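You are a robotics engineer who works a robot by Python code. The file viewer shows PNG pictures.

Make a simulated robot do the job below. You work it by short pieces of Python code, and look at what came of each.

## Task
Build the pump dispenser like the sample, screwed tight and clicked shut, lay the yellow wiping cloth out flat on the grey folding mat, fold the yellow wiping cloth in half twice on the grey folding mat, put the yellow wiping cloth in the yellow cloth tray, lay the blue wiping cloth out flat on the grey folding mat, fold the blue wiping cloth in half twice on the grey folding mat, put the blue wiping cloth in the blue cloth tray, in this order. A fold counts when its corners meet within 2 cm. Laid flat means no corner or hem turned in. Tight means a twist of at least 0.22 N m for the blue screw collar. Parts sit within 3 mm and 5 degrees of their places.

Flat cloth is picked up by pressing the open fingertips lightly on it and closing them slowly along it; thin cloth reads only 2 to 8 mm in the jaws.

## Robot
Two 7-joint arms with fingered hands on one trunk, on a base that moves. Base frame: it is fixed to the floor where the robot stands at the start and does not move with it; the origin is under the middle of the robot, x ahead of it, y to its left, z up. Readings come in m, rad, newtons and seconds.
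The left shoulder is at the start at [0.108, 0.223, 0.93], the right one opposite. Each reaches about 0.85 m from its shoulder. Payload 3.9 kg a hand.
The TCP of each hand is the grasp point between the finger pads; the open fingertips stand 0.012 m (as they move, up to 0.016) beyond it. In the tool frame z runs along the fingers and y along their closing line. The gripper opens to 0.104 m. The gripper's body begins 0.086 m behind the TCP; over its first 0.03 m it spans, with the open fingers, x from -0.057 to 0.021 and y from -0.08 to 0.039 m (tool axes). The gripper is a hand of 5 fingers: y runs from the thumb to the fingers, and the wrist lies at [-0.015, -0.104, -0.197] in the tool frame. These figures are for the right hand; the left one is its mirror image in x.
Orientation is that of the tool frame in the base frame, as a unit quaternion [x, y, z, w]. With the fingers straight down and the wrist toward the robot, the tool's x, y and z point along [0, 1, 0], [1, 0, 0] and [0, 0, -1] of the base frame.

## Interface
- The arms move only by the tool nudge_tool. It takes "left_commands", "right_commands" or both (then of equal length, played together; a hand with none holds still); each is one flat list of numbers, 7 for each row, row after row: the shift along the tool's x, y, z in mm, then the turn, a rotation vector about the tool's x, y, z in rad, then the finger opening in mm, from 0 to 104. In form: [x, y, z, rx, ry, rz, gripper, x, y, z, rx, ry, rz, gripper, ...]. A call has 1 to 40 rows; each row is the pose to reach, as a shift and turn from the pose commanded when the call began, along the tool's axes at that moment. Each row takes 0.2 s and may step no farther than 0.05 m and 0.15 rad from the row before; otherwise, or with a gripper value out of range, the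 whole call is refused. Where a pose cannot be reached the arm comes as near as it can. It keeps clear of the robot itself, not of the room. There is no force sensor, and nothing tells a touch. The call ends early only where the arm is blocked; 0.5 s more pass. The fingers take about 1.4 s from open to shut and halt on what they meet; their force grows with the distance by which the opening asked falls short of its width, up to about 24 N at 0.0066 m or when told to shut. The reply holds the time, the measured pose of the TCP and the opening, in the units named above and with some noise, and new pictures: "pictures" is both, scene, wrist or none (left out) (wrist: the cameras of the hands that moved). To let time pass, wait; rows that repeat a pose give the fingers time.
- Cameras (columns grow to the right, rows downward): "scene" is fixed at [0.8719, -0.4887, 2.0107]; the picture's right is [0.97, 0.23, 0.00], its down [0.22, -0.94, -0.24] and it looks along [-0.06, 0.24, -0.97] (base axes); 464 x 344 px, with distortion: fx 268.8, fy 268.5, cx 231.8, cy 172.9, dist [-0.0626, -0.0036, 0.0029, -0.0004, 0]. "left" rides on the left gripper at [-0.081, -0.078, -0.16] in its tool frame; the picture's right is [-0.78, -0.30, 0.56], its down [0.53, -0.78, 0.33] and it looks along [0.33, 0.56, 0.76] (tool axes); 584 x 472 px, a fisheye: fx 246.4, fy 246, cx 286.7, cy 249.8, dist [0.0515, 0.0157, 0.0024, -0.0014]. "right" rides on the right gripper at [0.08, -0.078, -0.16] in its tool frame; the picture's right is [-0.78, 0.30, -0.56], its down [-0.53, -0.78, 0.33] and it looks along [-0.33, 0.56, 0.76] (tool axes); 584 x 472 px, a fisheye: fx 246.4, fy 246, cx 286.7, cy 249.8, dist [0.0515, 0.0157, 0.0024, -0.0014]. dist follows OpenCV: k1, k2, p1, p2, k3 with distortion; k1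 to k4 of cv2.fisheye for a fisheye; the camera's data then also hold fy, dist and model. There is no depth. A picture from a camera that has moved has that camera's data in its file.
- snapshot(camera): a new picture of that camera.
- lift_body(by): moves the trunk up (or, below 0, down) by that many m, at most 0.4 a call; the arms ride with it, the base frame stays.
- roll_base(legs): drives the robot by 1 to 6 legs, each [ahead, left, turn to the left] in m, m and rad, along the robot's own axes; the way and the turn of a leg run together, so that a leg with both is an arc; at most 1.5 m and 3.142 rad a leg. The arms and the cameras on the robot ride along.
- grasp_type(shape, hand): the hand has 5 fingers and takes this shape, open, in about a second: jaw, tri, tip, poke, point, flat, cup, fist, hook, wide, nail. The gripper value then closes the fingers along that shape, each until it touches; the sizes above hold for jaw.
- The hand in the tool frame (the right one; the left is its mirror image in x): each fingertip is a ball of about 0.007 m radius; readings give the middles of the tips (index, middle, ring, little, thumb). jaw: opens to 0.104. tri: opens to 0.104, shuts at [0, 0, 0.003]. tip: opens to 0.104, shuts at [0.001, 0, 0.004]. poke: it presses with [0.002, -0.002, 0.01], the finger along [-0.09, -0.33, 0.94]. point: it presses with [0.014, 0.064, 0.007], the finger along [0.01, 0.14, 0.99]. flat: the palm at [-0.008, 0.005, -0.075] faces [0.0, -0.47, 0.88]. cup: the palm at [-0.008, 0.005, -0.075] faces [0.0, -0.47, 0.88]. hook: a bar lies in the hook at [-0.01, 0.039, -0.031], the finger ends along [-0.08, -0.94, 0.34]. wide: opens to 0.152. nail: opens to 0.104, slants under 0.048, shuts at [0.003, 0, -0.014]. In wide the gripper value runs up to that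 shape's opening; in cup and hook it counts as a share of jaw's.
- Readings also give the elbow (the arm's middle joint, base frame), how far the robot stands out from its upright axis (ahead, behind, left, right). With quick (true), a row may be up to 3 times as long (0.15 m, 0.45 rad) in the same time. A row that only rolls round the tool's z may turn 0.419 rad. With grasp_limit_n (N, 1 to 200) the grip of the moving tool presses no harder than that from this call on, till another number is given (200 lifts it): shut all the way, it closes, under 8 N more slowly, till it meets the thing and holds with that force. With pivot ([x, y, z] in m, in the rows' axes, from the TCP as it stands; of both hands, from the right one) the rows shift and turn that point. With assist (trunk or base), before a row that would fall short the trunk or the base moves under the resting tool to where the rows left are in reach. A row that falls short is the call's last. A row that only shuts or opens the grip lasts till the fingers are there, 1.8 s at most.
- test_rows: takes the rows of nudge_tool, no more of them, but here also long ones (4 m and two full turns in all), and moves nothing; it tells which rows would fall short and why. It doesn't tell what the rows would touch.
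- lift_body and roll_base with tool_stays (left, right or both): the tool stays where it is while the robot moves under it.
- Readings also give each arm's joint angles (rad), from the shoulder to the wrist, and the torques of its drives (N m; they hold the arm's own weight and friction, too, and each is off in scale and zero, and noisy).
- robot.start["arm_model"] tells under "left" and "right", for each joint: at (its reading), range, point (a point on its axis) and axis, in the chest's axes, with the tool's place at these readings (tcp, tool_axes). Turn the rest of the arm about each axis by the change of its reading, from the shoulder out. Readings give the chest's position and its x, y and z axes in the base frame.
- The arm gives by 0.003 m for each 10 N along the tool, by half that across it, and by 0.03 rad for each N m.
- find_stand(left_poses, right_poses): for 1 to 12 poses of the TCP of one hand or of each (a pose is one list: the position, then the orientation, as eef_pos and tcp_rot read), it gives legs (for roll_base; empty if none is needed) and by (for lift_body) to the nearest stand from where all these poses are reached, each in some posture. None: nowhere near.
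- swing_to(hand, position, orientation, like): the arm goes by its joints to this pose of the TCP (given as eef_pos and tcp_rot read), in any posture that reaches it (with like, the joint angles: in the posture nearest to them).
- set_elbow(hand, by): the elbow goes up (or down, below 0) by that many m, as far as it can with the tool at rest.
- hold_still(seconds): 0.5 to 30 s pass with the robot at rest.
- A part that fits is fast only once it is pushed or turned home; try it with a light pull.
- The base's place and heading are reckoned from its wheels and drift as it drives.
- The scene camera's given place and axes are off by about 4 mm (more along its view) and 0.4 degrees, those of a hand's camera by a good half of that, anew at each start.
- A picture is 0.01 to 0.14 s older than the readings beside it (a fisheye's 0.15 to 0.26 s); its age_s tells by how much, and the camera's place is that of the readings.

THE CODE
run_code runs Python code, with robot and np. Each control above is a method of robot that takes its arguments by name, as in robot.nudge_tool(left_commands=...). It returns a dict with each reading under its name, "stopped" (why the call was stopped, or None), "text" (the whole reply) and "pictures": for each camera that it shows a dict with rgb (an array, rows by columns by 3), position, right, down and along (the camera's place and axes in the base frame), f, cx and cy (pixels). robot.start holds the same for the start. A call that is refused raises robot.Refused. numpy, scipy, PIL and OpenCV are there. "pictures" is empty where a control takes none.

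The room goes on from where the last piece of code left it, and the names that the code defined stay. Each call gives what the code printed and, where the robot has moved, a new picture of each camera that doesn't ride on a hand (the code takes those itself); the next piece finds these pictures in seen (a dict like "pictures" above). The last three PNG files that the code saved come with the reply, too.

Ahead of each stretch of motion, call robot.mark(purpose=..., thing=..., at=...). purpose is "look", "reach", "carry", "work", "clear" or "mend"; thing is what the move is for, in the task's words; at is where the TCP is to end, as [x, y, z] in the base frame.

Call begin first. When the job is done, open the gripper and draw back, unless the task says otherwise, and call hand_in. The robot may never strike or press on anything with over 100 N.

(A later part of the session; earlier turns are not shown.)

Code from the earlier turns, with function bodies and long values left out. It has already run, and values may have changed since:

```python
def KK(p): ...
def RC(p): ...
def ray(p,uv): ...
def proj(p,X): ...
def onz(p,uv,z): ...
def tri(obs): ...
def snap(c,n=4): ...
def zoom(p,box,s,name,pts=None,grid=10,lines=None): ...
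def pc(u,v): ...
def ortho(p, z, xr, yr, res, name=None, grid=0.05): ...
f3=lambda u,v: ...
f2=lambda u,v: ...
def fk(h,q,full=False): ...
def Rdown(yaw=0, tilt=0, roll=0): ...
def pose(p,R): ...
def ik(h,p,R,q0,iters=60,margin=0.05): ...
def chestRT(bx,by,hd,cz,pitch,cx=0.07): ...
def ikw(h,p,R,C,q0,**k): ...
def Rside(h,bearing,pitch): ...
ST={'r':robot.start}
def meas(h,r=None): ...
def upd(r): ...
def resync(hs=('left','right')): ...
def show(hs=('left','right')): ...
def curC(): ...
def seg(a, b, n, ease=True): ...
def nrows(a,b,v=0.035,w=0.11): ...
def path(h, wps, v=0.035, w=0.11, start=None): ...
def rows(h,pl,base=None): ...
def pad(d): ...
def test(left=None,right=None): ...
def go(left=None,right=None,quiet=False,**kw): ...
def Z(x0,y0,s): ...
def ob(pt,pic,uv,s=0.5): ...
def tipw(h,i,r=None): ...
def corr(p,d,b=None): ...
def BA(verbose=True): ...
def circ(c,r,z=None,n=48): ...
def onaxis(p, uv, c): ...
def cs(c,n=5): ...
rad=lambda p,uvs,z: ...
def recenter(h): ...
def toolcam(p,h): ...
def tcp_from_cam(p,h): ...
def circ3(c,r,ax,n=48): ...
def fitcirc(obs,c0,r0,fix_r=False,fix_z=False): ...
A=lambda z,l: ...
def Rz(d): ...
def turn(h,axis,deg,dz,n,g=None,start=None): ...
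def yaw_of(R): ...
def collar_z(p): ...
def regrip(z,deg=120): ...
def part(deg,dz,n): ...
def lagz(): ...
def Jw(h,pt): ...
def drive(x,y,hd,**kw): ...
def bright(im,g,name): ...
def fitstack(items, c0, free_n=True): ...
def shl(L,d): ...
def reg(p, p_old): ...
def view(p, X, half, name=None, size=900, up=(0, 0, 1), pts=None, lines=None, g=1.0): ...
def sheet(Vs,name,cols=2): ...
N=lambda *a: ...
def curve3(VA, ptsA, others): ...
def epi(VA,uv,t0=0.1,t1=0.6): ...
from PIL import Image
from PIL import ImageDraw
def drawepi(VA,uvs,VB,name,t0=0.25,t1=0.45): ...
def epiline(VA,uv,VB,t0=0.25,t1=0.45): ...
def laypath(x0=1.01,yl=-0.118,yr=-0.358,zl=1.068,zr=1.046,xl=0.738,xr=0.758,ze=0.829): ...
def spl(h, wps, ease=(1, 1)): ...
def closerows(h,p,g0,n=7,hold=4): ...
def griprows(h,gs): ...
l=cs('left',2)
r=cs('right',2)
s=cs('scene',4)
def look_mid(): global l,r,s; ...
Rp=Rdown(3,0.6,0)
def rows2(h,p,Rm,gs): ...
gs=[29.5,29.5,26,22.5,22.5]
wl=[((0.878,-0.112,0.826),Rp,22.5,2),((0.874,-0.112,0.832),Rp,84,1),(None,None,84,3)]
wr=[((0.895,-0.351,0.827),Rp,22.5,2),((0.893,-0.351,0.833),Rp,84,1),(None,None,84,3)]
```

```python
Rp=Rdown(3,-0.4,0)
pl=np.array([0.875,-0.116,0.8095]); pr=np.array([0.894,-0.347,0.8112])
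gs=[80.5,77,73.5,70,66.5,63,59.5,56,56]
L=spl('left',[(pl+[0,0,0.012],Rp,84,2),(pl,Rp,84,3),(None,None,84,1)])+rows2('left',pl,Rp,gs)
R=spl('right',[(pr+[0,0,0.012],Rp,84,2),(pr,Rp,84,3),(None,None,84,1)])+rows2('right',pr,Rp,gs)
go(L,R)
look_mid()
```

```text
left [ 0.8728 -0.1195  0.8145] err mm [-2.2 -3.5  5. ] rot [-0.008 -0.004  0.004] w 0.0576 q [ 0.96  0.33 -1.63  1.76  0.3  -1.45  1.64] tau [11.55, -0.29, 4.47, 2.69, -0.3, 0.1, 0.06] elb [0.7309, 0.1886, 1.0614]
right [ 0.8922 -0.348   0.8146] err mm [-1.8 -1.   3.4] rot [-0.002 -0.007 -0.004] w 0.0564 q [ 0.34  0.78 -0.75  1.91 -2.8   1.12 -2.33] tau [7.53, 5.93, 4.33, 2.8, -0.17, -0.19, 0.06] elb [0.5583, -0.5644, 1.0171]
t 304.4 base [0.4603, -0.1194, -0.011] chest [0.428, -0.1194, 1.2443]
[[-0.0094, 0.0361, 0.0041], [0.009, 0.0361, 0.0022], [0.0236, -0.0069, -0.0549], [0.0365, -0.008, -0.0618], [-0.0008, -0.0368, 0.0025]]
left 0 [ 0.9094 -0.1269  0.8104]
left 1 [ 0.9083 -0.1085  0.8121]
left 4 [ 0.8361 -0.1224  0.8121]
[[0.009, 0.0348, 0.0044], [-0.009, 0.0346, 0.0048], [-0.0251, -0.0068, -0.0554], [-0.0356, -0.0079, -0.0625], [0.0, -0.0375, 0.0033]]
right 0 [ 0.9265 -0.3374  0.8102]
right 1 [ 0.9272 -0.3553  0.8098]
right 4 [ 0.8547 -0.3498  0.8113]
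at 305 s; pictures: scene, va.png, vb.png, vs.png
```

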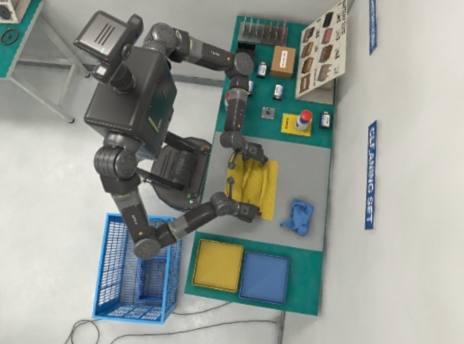

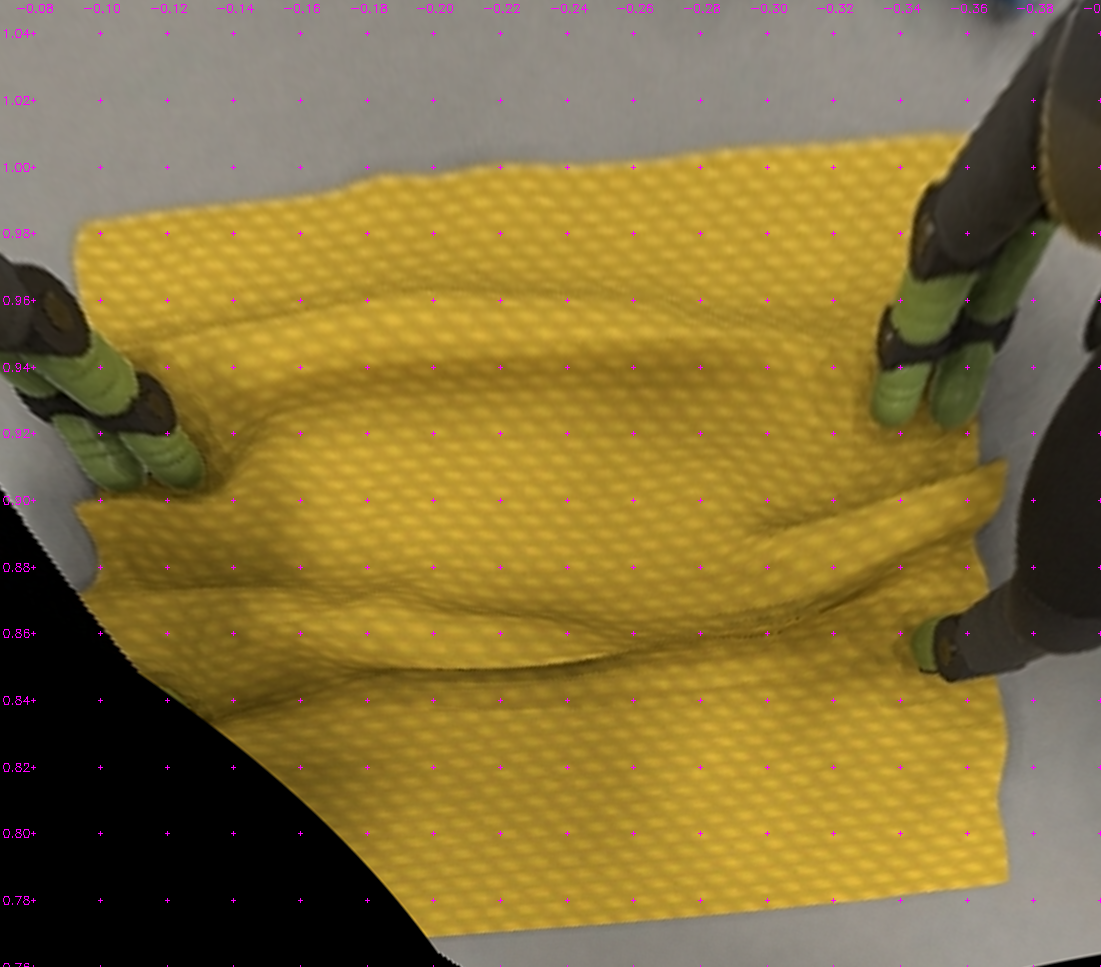

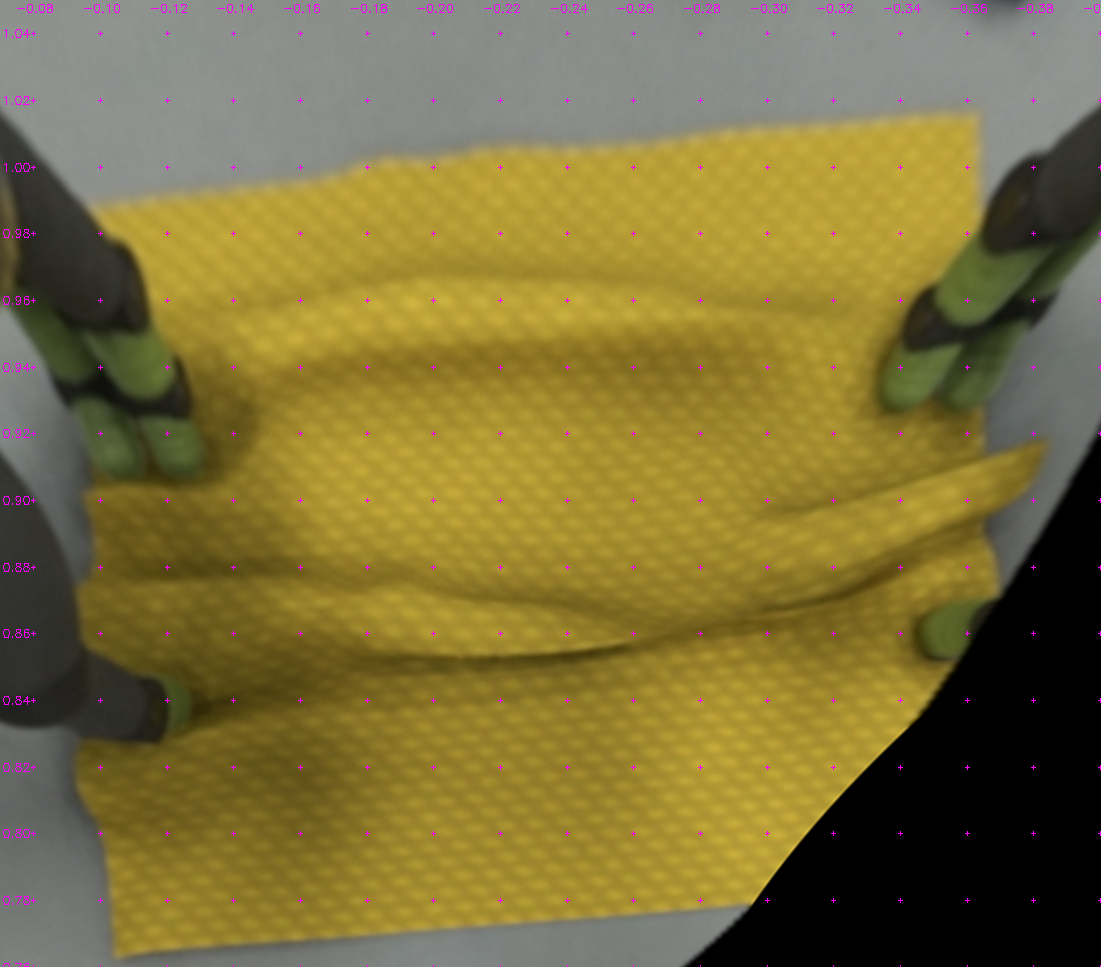

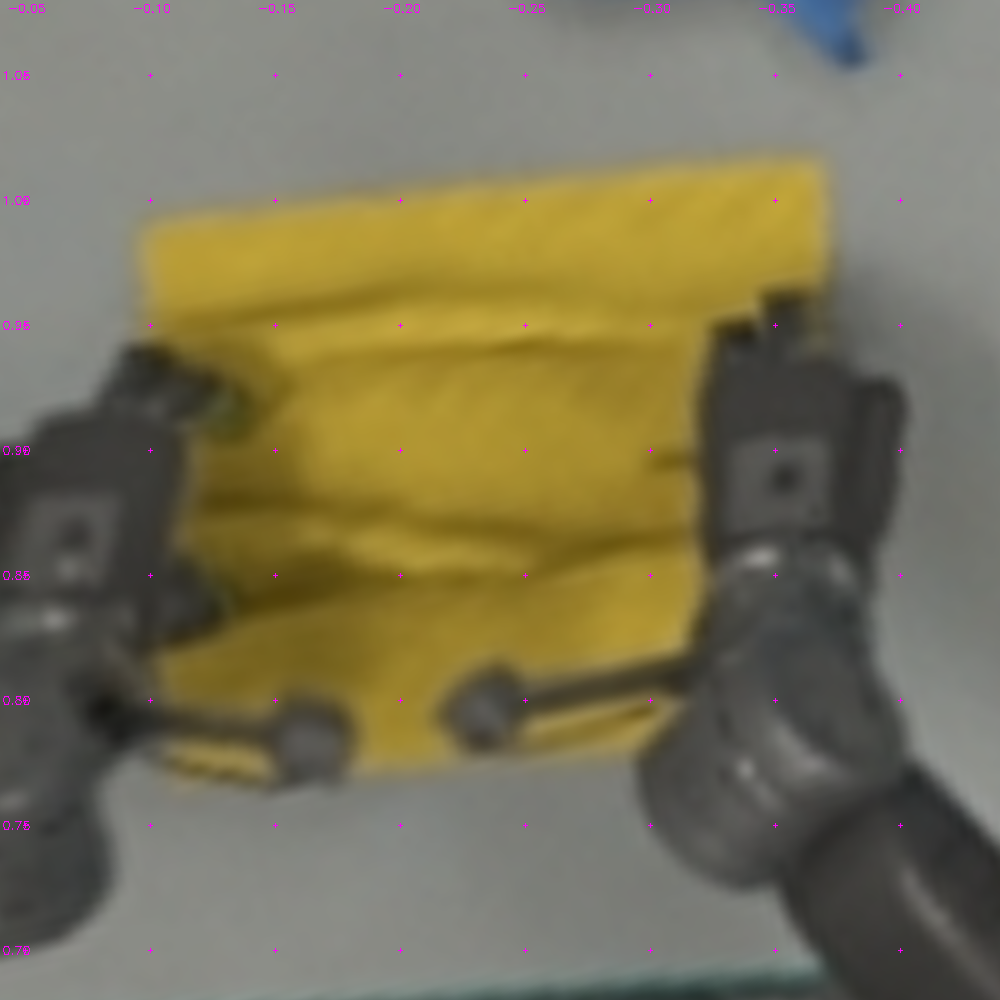

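```python
l=cs('left',4); r=cs('right',4)
Vc=view(l,np.array([0.875,-0.105,0.812]),0.065,g=1.4); Vd=view(r,np.array([0.875,-0.105,0.812]),0.065,g=1.4)
Ve=view(l,np.array([0.893,-0.36,0.812]),0.065,g=1.3); Vf=view(r,np.array([0.893,-0.36,0.812]),0.065,g=1.3)
sheet([Vc,Vd,Ve,Vf],'va.png',2)
```

```text
at 305 s; pictures: va.png
```

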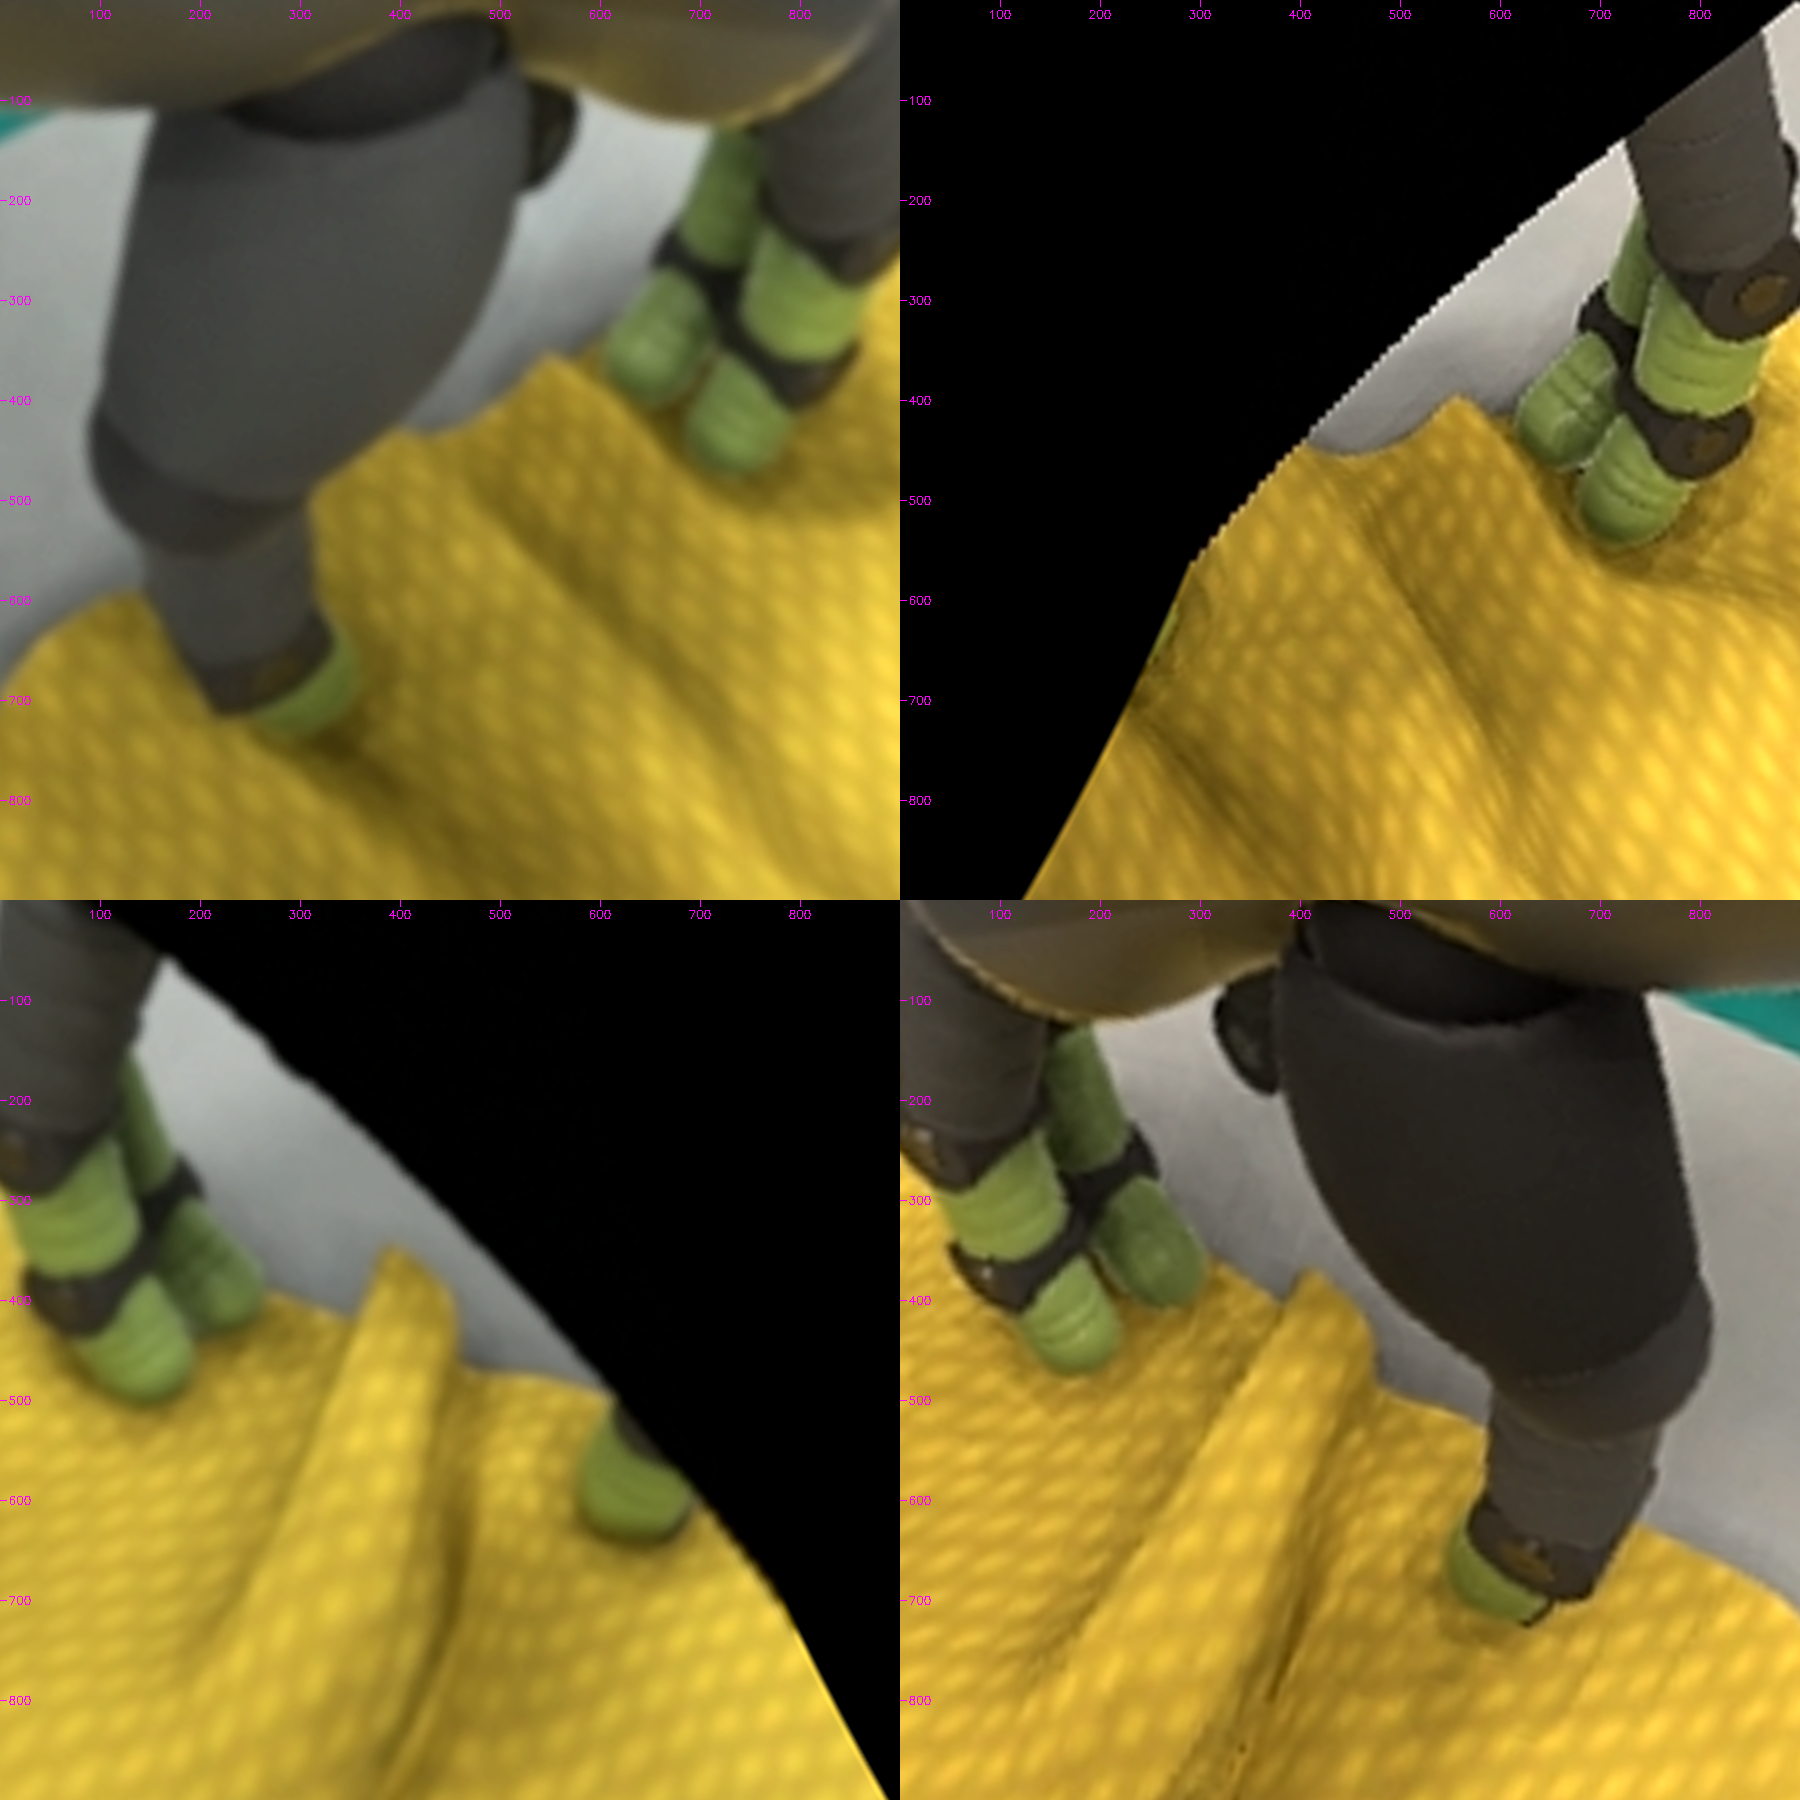

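```python
import cv2
def planeview(p,O,U,V,ur,vr,res,name=None,grid=0.02,g=1.3):
    us=np.arange(ur[0],ur[1],res); vs=np.arange(vr[1],vr[0],-res)
    uu,vv=np.meshgrid(us,vs)
    X=np.array(O)[None,None]+uu[...,None]*np.array(U)+vv[...,None]*np.array(V)
    uv=np.array(proj(p,X.reshape(-1,3))).reshape(len(vs),len(us),-1)[...,:2].astype(np.float32)
    im=cv2.remap(np.asarray(p['rgb']).astype(np.float32),uv[...,0],uv[...,1],cv2.INTER_CUBIC)
    im=Image.fromarray(np.clip(im*g,0,255).astype(np.uint8)); d=ImageDraw.Draw(im)
    for u in np.arange(np.ceil(ur[0]/grid)*grid,ur[1],grid):
        d.text(((u-ur[0])/res-10,0),'%.2f'%u,fill='magenta')
        for v in np.arange(np.ceil(vr[0]/0.01)*0.01,vr[1],0.01):
            x=(u-ur[0])/res;y=(vr[1]-v)/res; d.line([x-2,y,x+2,y],fill='magenta'); d.line([x,y-2,x,y+2],fill='magenta')
    for v in np.arange(np.ceil(vr[0]/0.01)*0.01,vr[1],0.01): d.text((0,(vr[1]-v)/res-5),'%.2f'%v,fill='magenta')
    if name: im.save(name)
    return im
def stack(ims,name):
    W=max(i.width for i in ims); H=sum(i.height for i in ims); o=Image.new('RGB',(W,H)); y=0
    for i in ims: o.paste(i,(0,y)); y+=i.height
    o.save(name)
# left hem: y=-0.104 at x=0.763, -0.095 at x=0.985 ; right hem y=-0.372 at 0.786, -0.362 at 1.013
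def hemplane(x1,y1,x2,y2):
    k=(y2-y1)/(x2-x1); return (0,y1-k*x1,0),(1,k,0),(0,0,1)
a=hemplane(0.763,-0.104,0.985,-0.095); b=hemplane(0.786,-0.372,1.013,-0.362)
stack([planeview(l,*a,(0.75,1.03),(0.785,0.84),0.0002),planeview(r,*a,(0.75,1.03),(0.785,0.84),0.0002),planeview(l,*b,(0.75,1.03),(0.785,0.84),0.0002),planeview(r,*b,(0.75,1.03),(0.785,0.84),0.0002)],'va.png')
```

```text
at 305 s; pictures: va.png
```

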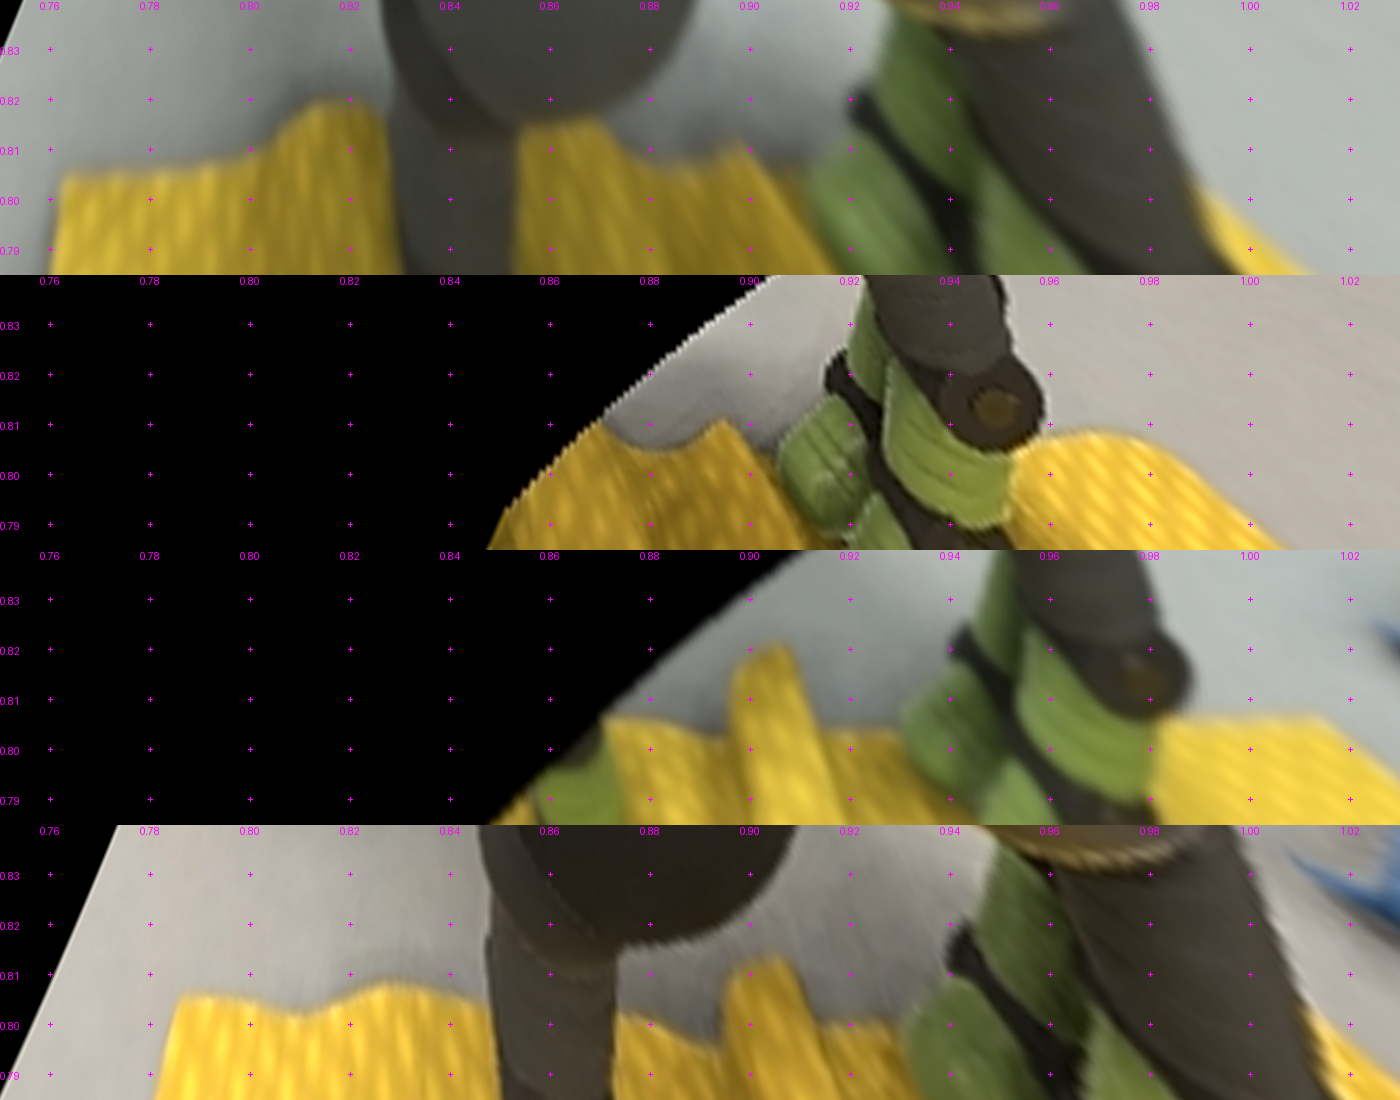

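```python
gs=[56,48,40,32,24]
pr2=np.array([0.896,-0.348,0.818])
go(rows2('left',pl,Rp,gs),rows2('right',pr2,Rp,gs))
l=cs('left',2); r=cs('right',2)
for h in ('left','right'):
    for i in (0,1,4): print(h,i,tipw(h,i))
Vc=view(l,np.array([0.875,-0.105,0.812]),0.065,g=1.4); Vd=view(r,np.array([0.875,-0.105,0.812]),0.065,g=1.4)
Ve=view(l,np.array([0.893,-0.36,0.812]),0.065,g=1.3); Vf=view(r,np.array([0.893,-0.36,0.812]),0.065,g=1.3)
sheet([Vc,Vd,Ve,Vf],'va.png',2)
stack([planeview(l,*a,(0.75,1.03),(0.785,0.85),0.0002),planeview(r,*a,(0.75,1.03),(0.785,0.85),0.0002),planeview(l,*b,(0.75,1.03),(0.785,0.85),0.0002),planeview(r,*b,(0.75,1.03),(0.785,0.85),0.0002)],'vb.png')
```

```text
left [ 0.8744 -0.1209  0.813 ] err mm [-0.6 -4.9  3.5] rot [-0.007 -0.003  0.007] w 0.0179 q [ 0.96  0.33 -1.63  1.76  0.3  -1.45  1.64] tau [10.54, -0.37, 4.09, 4.01, 0.35, 0.15, -0.04] elb [0.7309, 0.1886, 1.0614]
right [ 0.8958 -0.3496  0.817 ] err mm [-0.2 -1.6 -1. ] rot [ 0.001  0.006 -0.006] w 0.0223 q [ 0.35  0.78 -0.75  1.91 -2.78  1.13 -2.34] tau [9.86, 6.54, 6.01, 4.68, -0.4, -0.53, 0.07] elb [0.5612, -0.5629, 1.0205]
t 307.8 base [0.4604, -0.1194, -0.011] chest [0.4312, -0.121, 1.2433]
left 0 [ 0.89   -0.1275  0.8102]
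left 1 [ 0.8867 -0.1107  0.811 ]
left 4 [ 0.87   -0.1232  0.8136]
right 0 [ 0.9147 -0.3398  0.8127]
right 1 [ 0.9155 -0.3572  0.8129]
right 4 [ 0.8761 -0.3506  0.8139]
at 308 s; pictures: scene, va.png, vb.png
```

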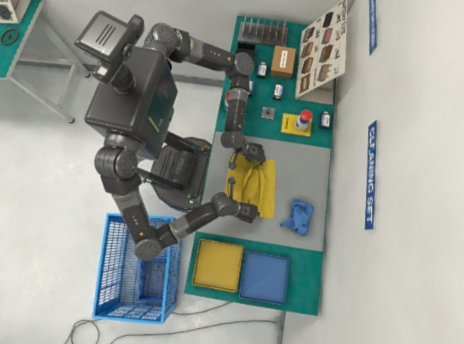

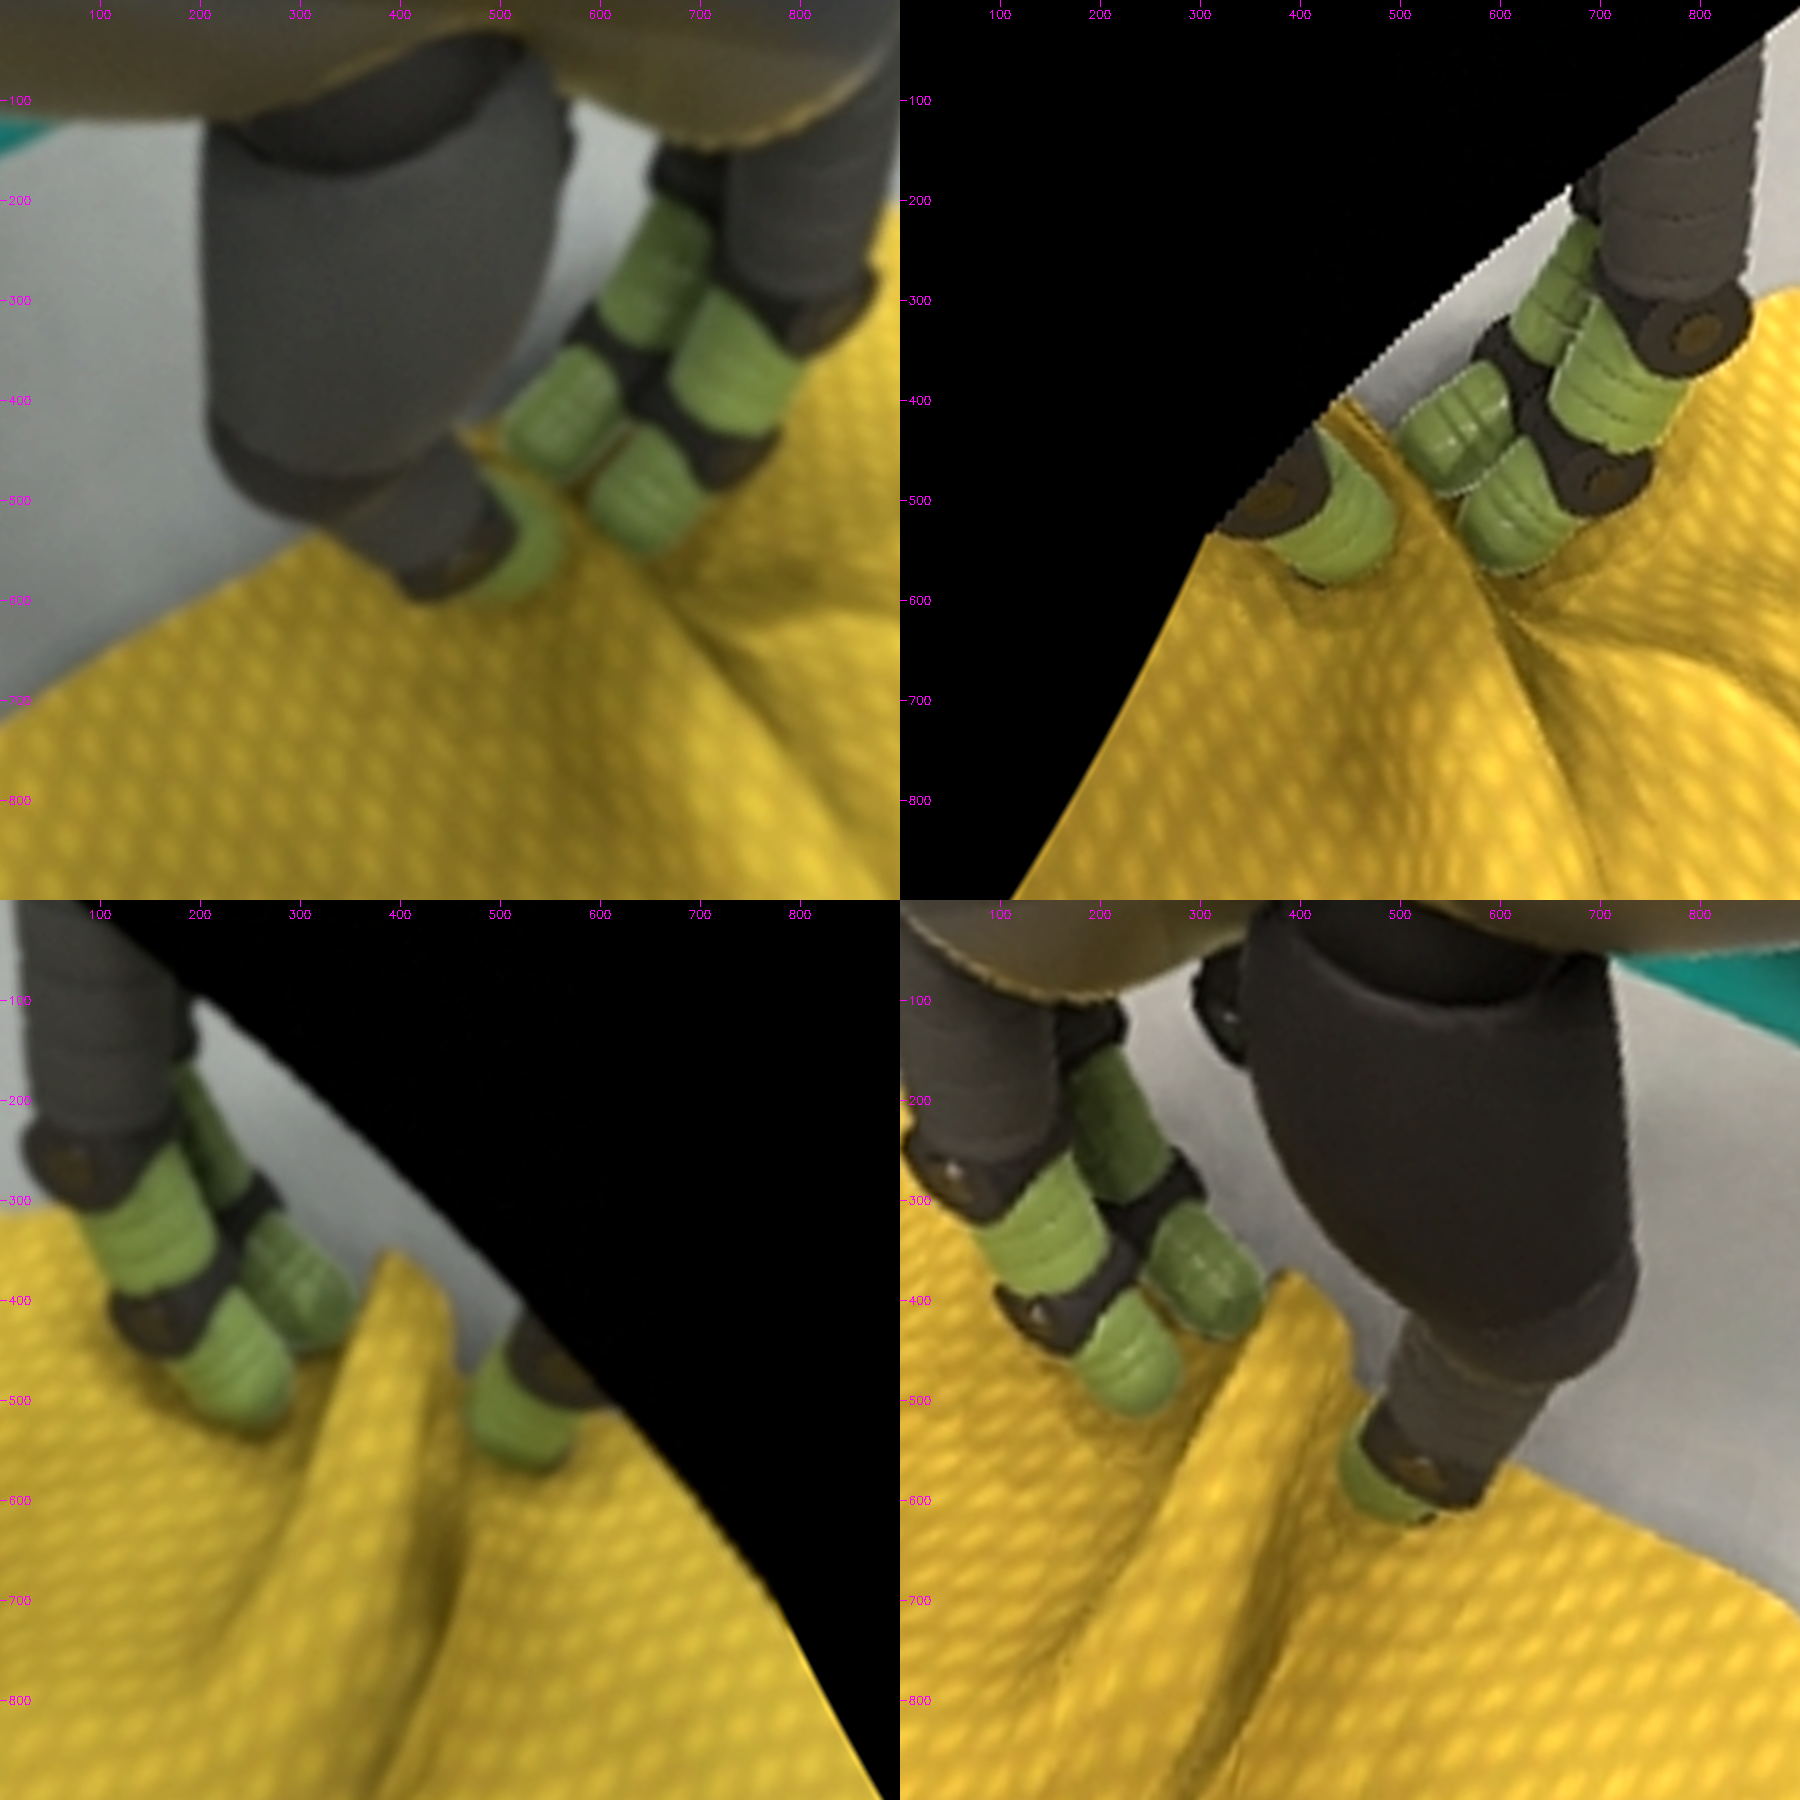

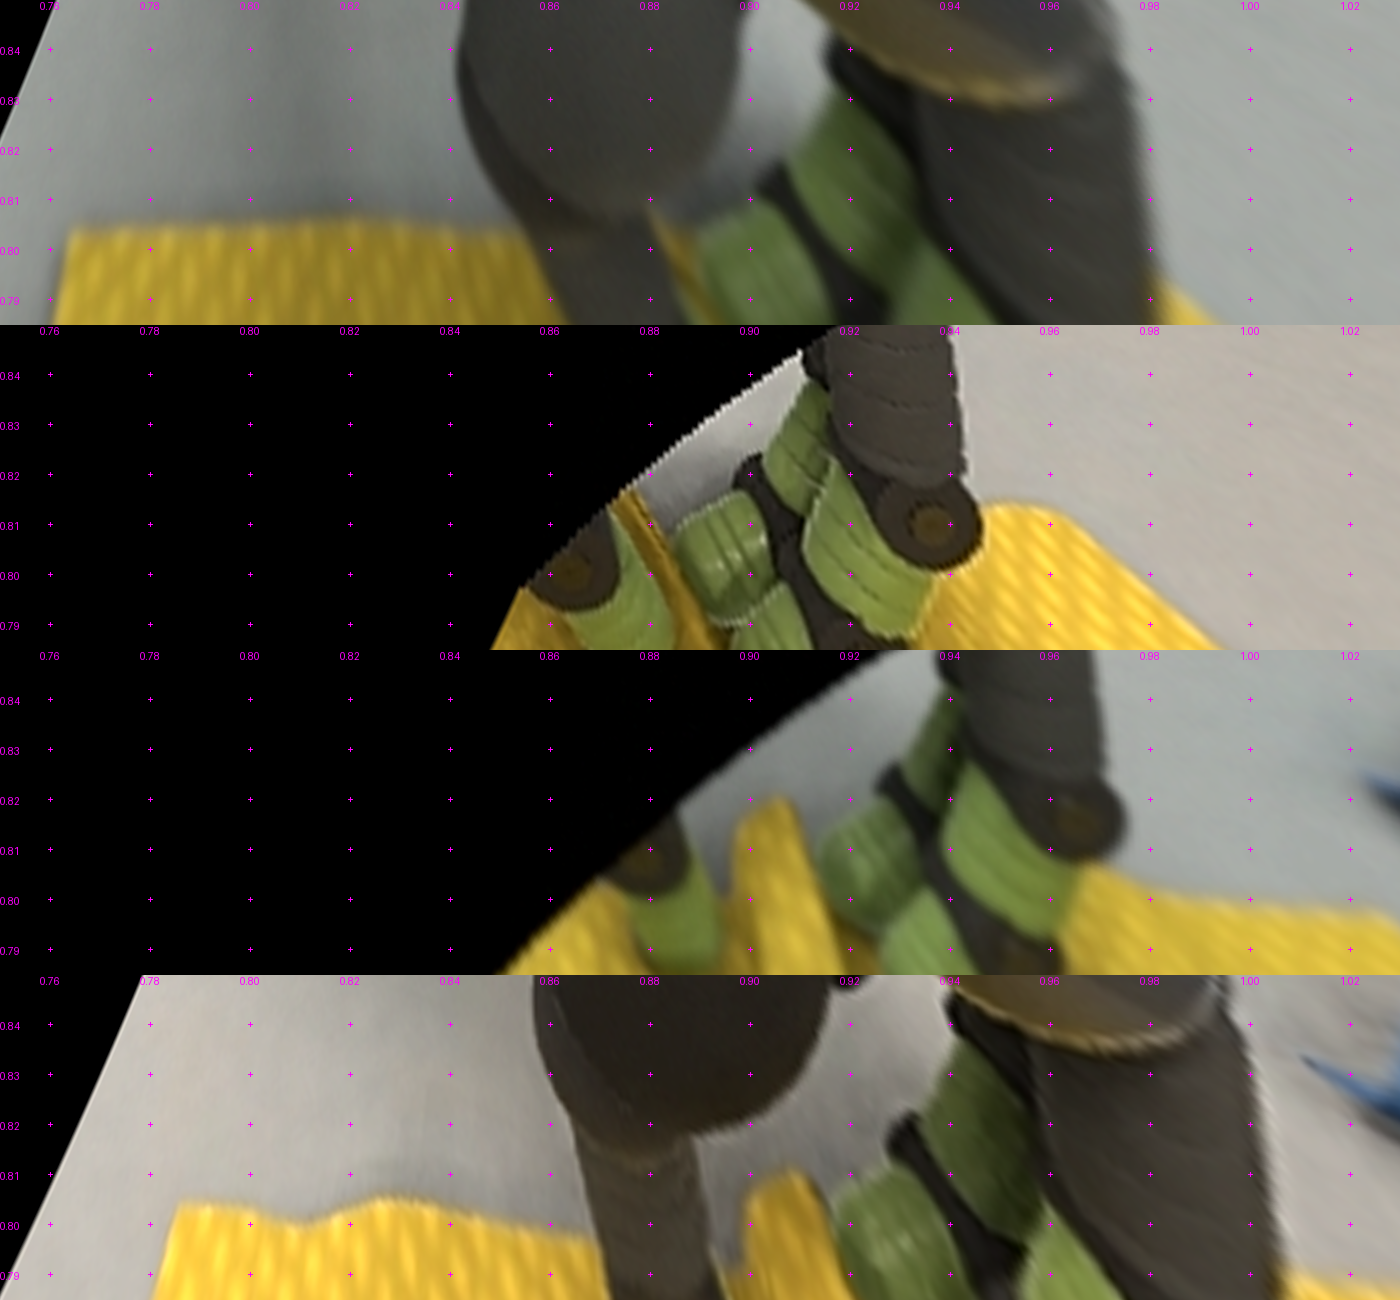

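```python
go(rows2('left',pl+[0.001,0,0.002],Rp,[12,0,0,0]),rows2('right',pr2-[0,0,0.001],Rp,[12,0,0,0]),grasp_limit_n=10,quiet=True)
for h in ('left','right'): print(ST['r'][h+'_fingertips'],ST['r'][h+'_width'])
robot.mark(purpose='work',thing='yellow wiping cloth (first fold)',at=[0.90,-0.349,0.96])
go(spl('left',[((0.878,-0.116,0.858),None,0,5)]),spl('right',[((0.896,-0.349,0.858),None,0,5)]))
l=cs('left',1); r=cs('right',1)
Vc=view(l,np.array([0.877,-0.11,0.845]),0.08,g=1.3); Vd=view(r,np.array([0.877,-0.11,0.845]),0.08,g=1.3)
Ve=view(l,np.array([0.895,-0.355,0.845]),0.08,g=1.3); Vf=view(r,np.array([0.895,-0.355,0.845]),0.08,g=1.3)
sheet([Vc,Vd,Ve,Vf],'va.png',2)
```

```text
[[-0.0082, 0.0112, 0.0028], [0.0084, 0.0113, 0.0029], [0.0243, -0.0041, -0.065], [0.0372, -0.0062, -0.0702], [-0.0012, -0.0054, 0.001]] 0.0135
[[0.01, 0.003, 0.0037], [-0.0078, 0.0043, 0.0061], [-0.0251, -0.0068, -0.0554], [-0.0356, -0.0079, -0.0625], [-0.0008, -0.0093, 0.0058]] 0.0001
left [ 0.8782 -0.1189  0.8589] err mm [ 0.2 -2.9  0.9] rot [-0.007  0.003  0.006] w 0.0125 q [ 1.04  0.35 -1.58  1.84  0.39 -1.54  1.61] tau [12.98, -0.71, 5.74, 3.4, -0.76, 0.09, 0.1] elb [0.7419, 0.1926, 1.084]
right [ 0.8948 -0.349   0.8565] err mm [-1.2  0.  -1.5] rot [ 0.001  0.006 -0.006] w 0.0001 q [ 0.39  0.81 -0.71  1.99 -2.72  1.23 -2.35] tau [10.29, 6.12, 6.24, 4.24, -0.43, -0.53, 0.09] elb [0.5698, -0.5738, 1.0317]
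t 311.4 base [0.4604, -0.1194, -0.011] chest [0.4315, -0.121, 1.2429]
at 311 s; pictures: scene, va.png
```

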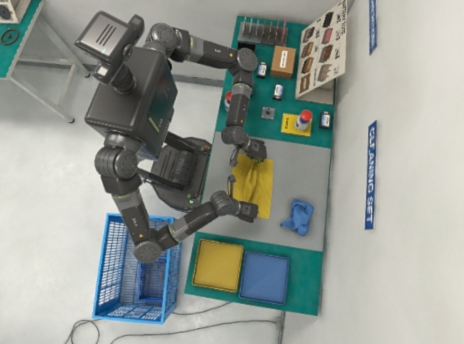

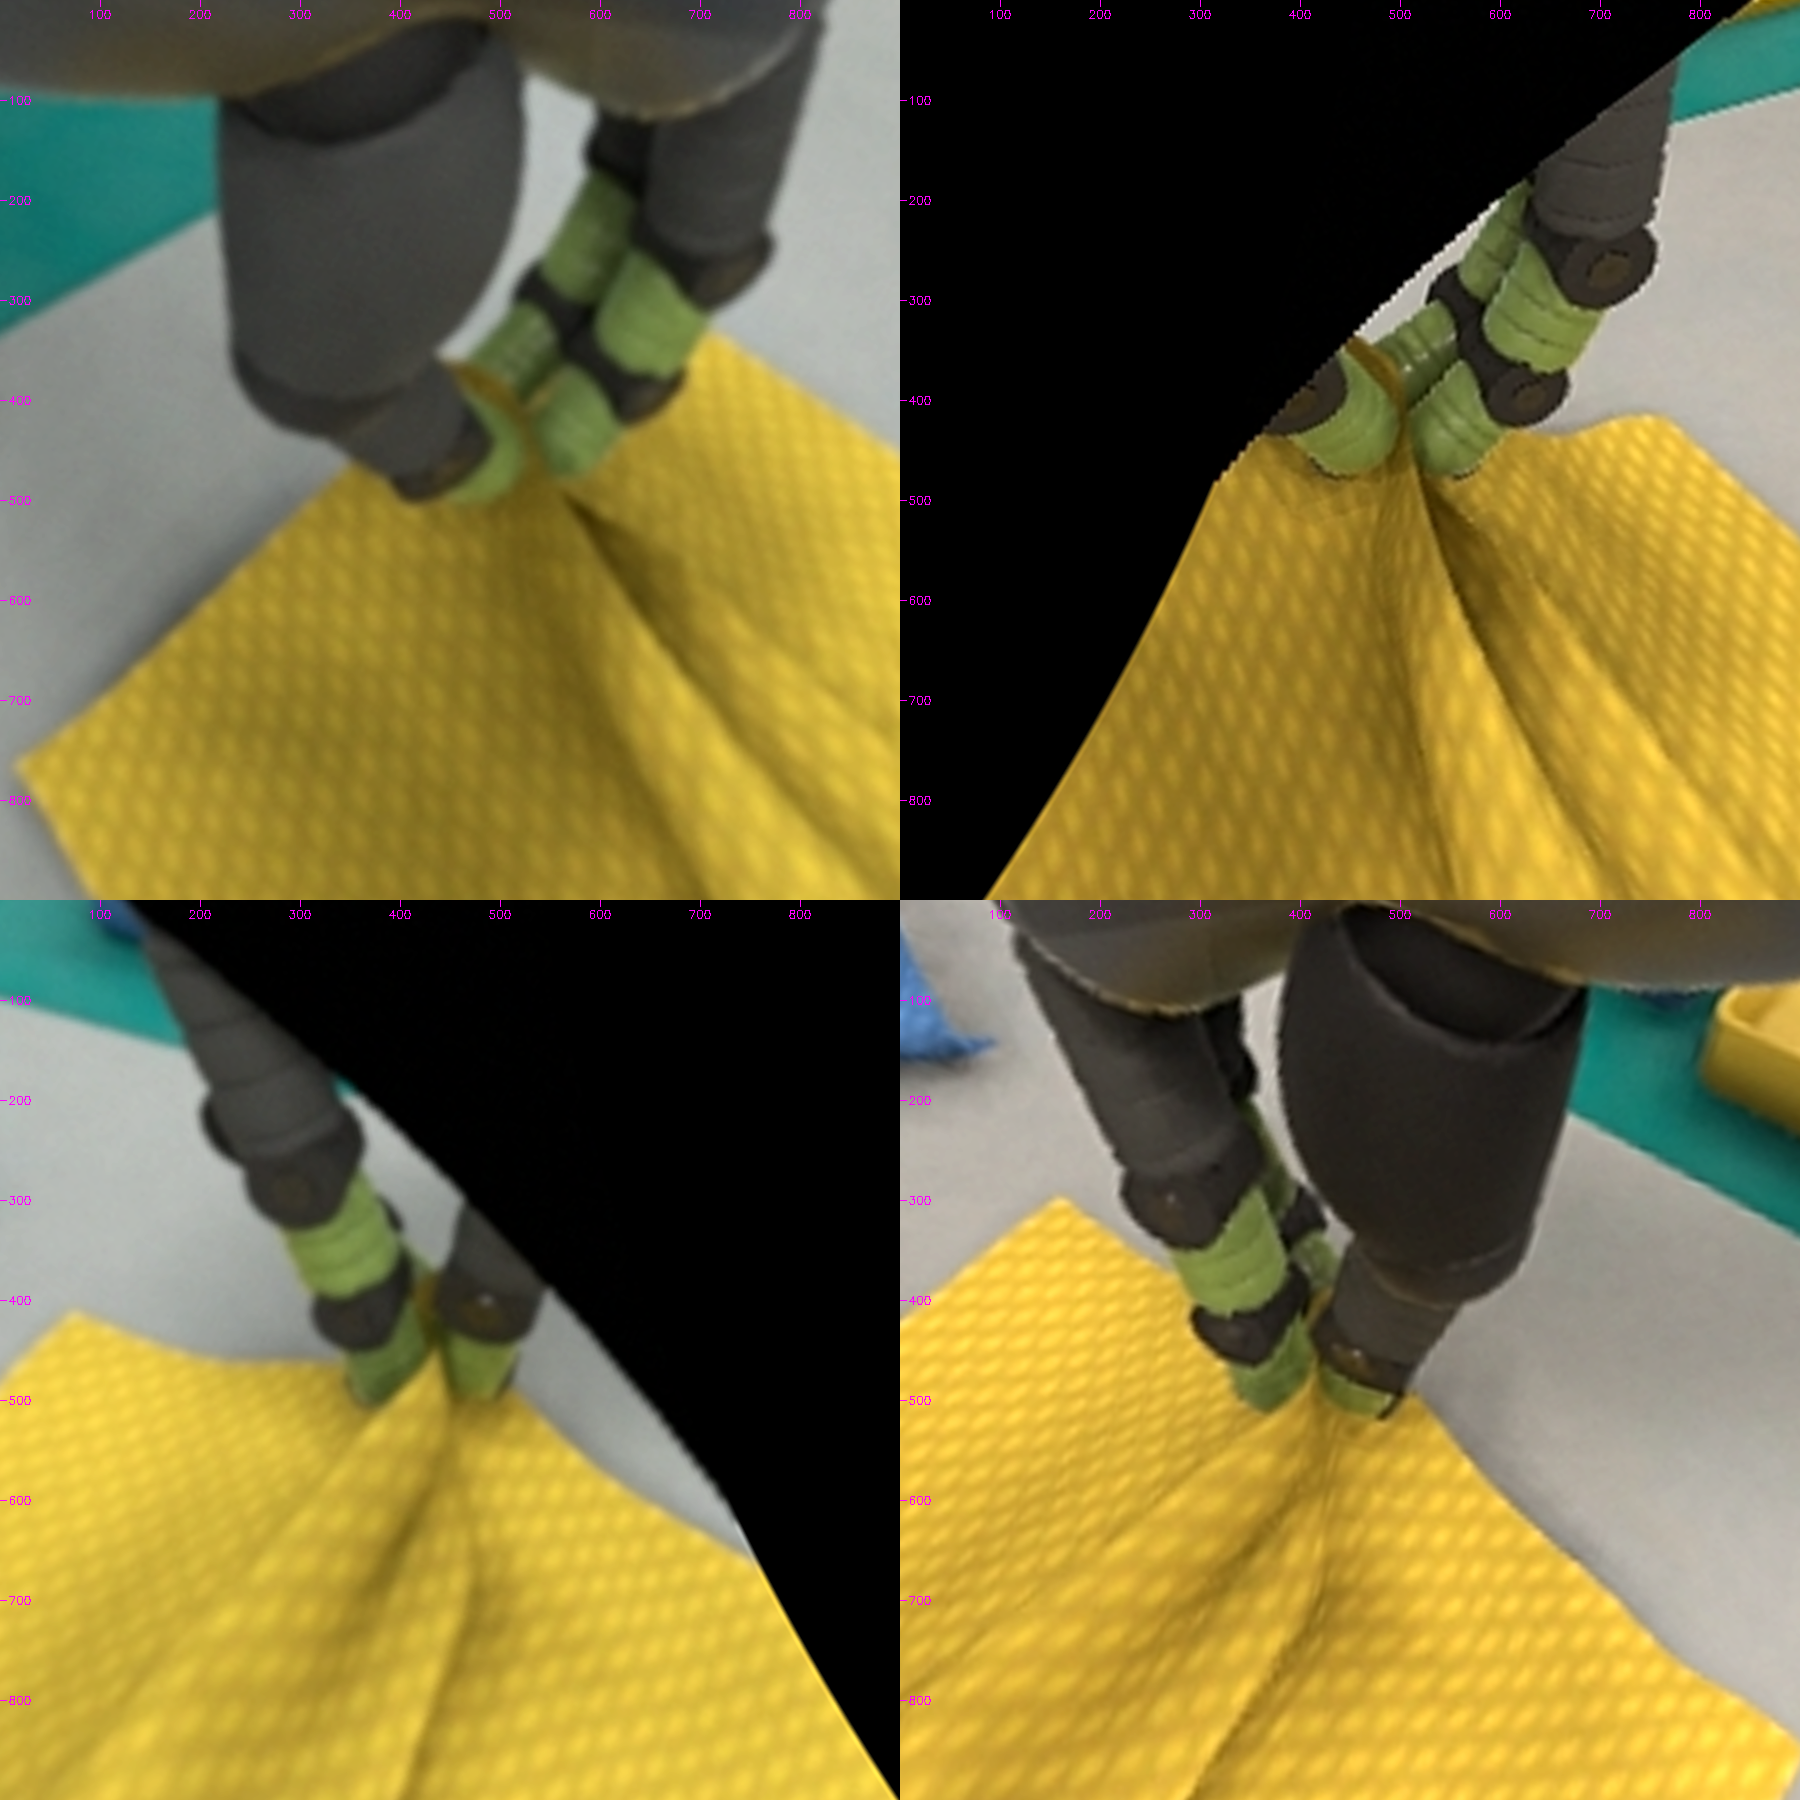

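```python
go(spl('left',[((0.895,-0.115,0.95),Rdown(3,8,0),0,8)]),spl('right',[((0.905,-0.351,0.95),Rdown(3,8,0),0,8)]))
l=cs('left',1); r=cs('right',1)
X=np.array([0.90,-0.235,0.88])
Va=view(l,X,0.17,'va.png',g=1.2); Vb=view(r,X,0.17,'vb.png',g=1.2)
s=cs('scene',2); Vs=view(s,X,0.2,'vs.png',up=(1,0,0))
```

```text
left [ 0.8962 -0.1166  0.9518] err mm [ 1.2 -1.6  1.8] rot [ 0.    -0.001  0.002] w 0.0103 q [ 1.16  0.35 -1.51  1.99  0.39 -1.7   1.59] tau [13.99, 0.01, 6.35, 3.17, -0.76, 0.11, 0.08] elb [0.7595, 0.1948, 1.1172]
right [ 0.9036 -0.3518  0.9493] err mm [-1.4 -0.8 -0.7] rot [ 0.004  0.002 -0.004] w 0.0001 q [ 0.46  0.88 -0.63  2.18 -2.69  1.32 -2.31] tau [10.4, 7.07, 6.37, 3.43, -0.48, -0.59, 0.08] elb [0.5772, -0.5897, 1.055]
t 313.5 base [0.4604, -0.1194, -0.011] chest [0.4314, -0.1212, 1.2435]
at 315 s; pictures: scene, va.png, vb.png, vs.png
```

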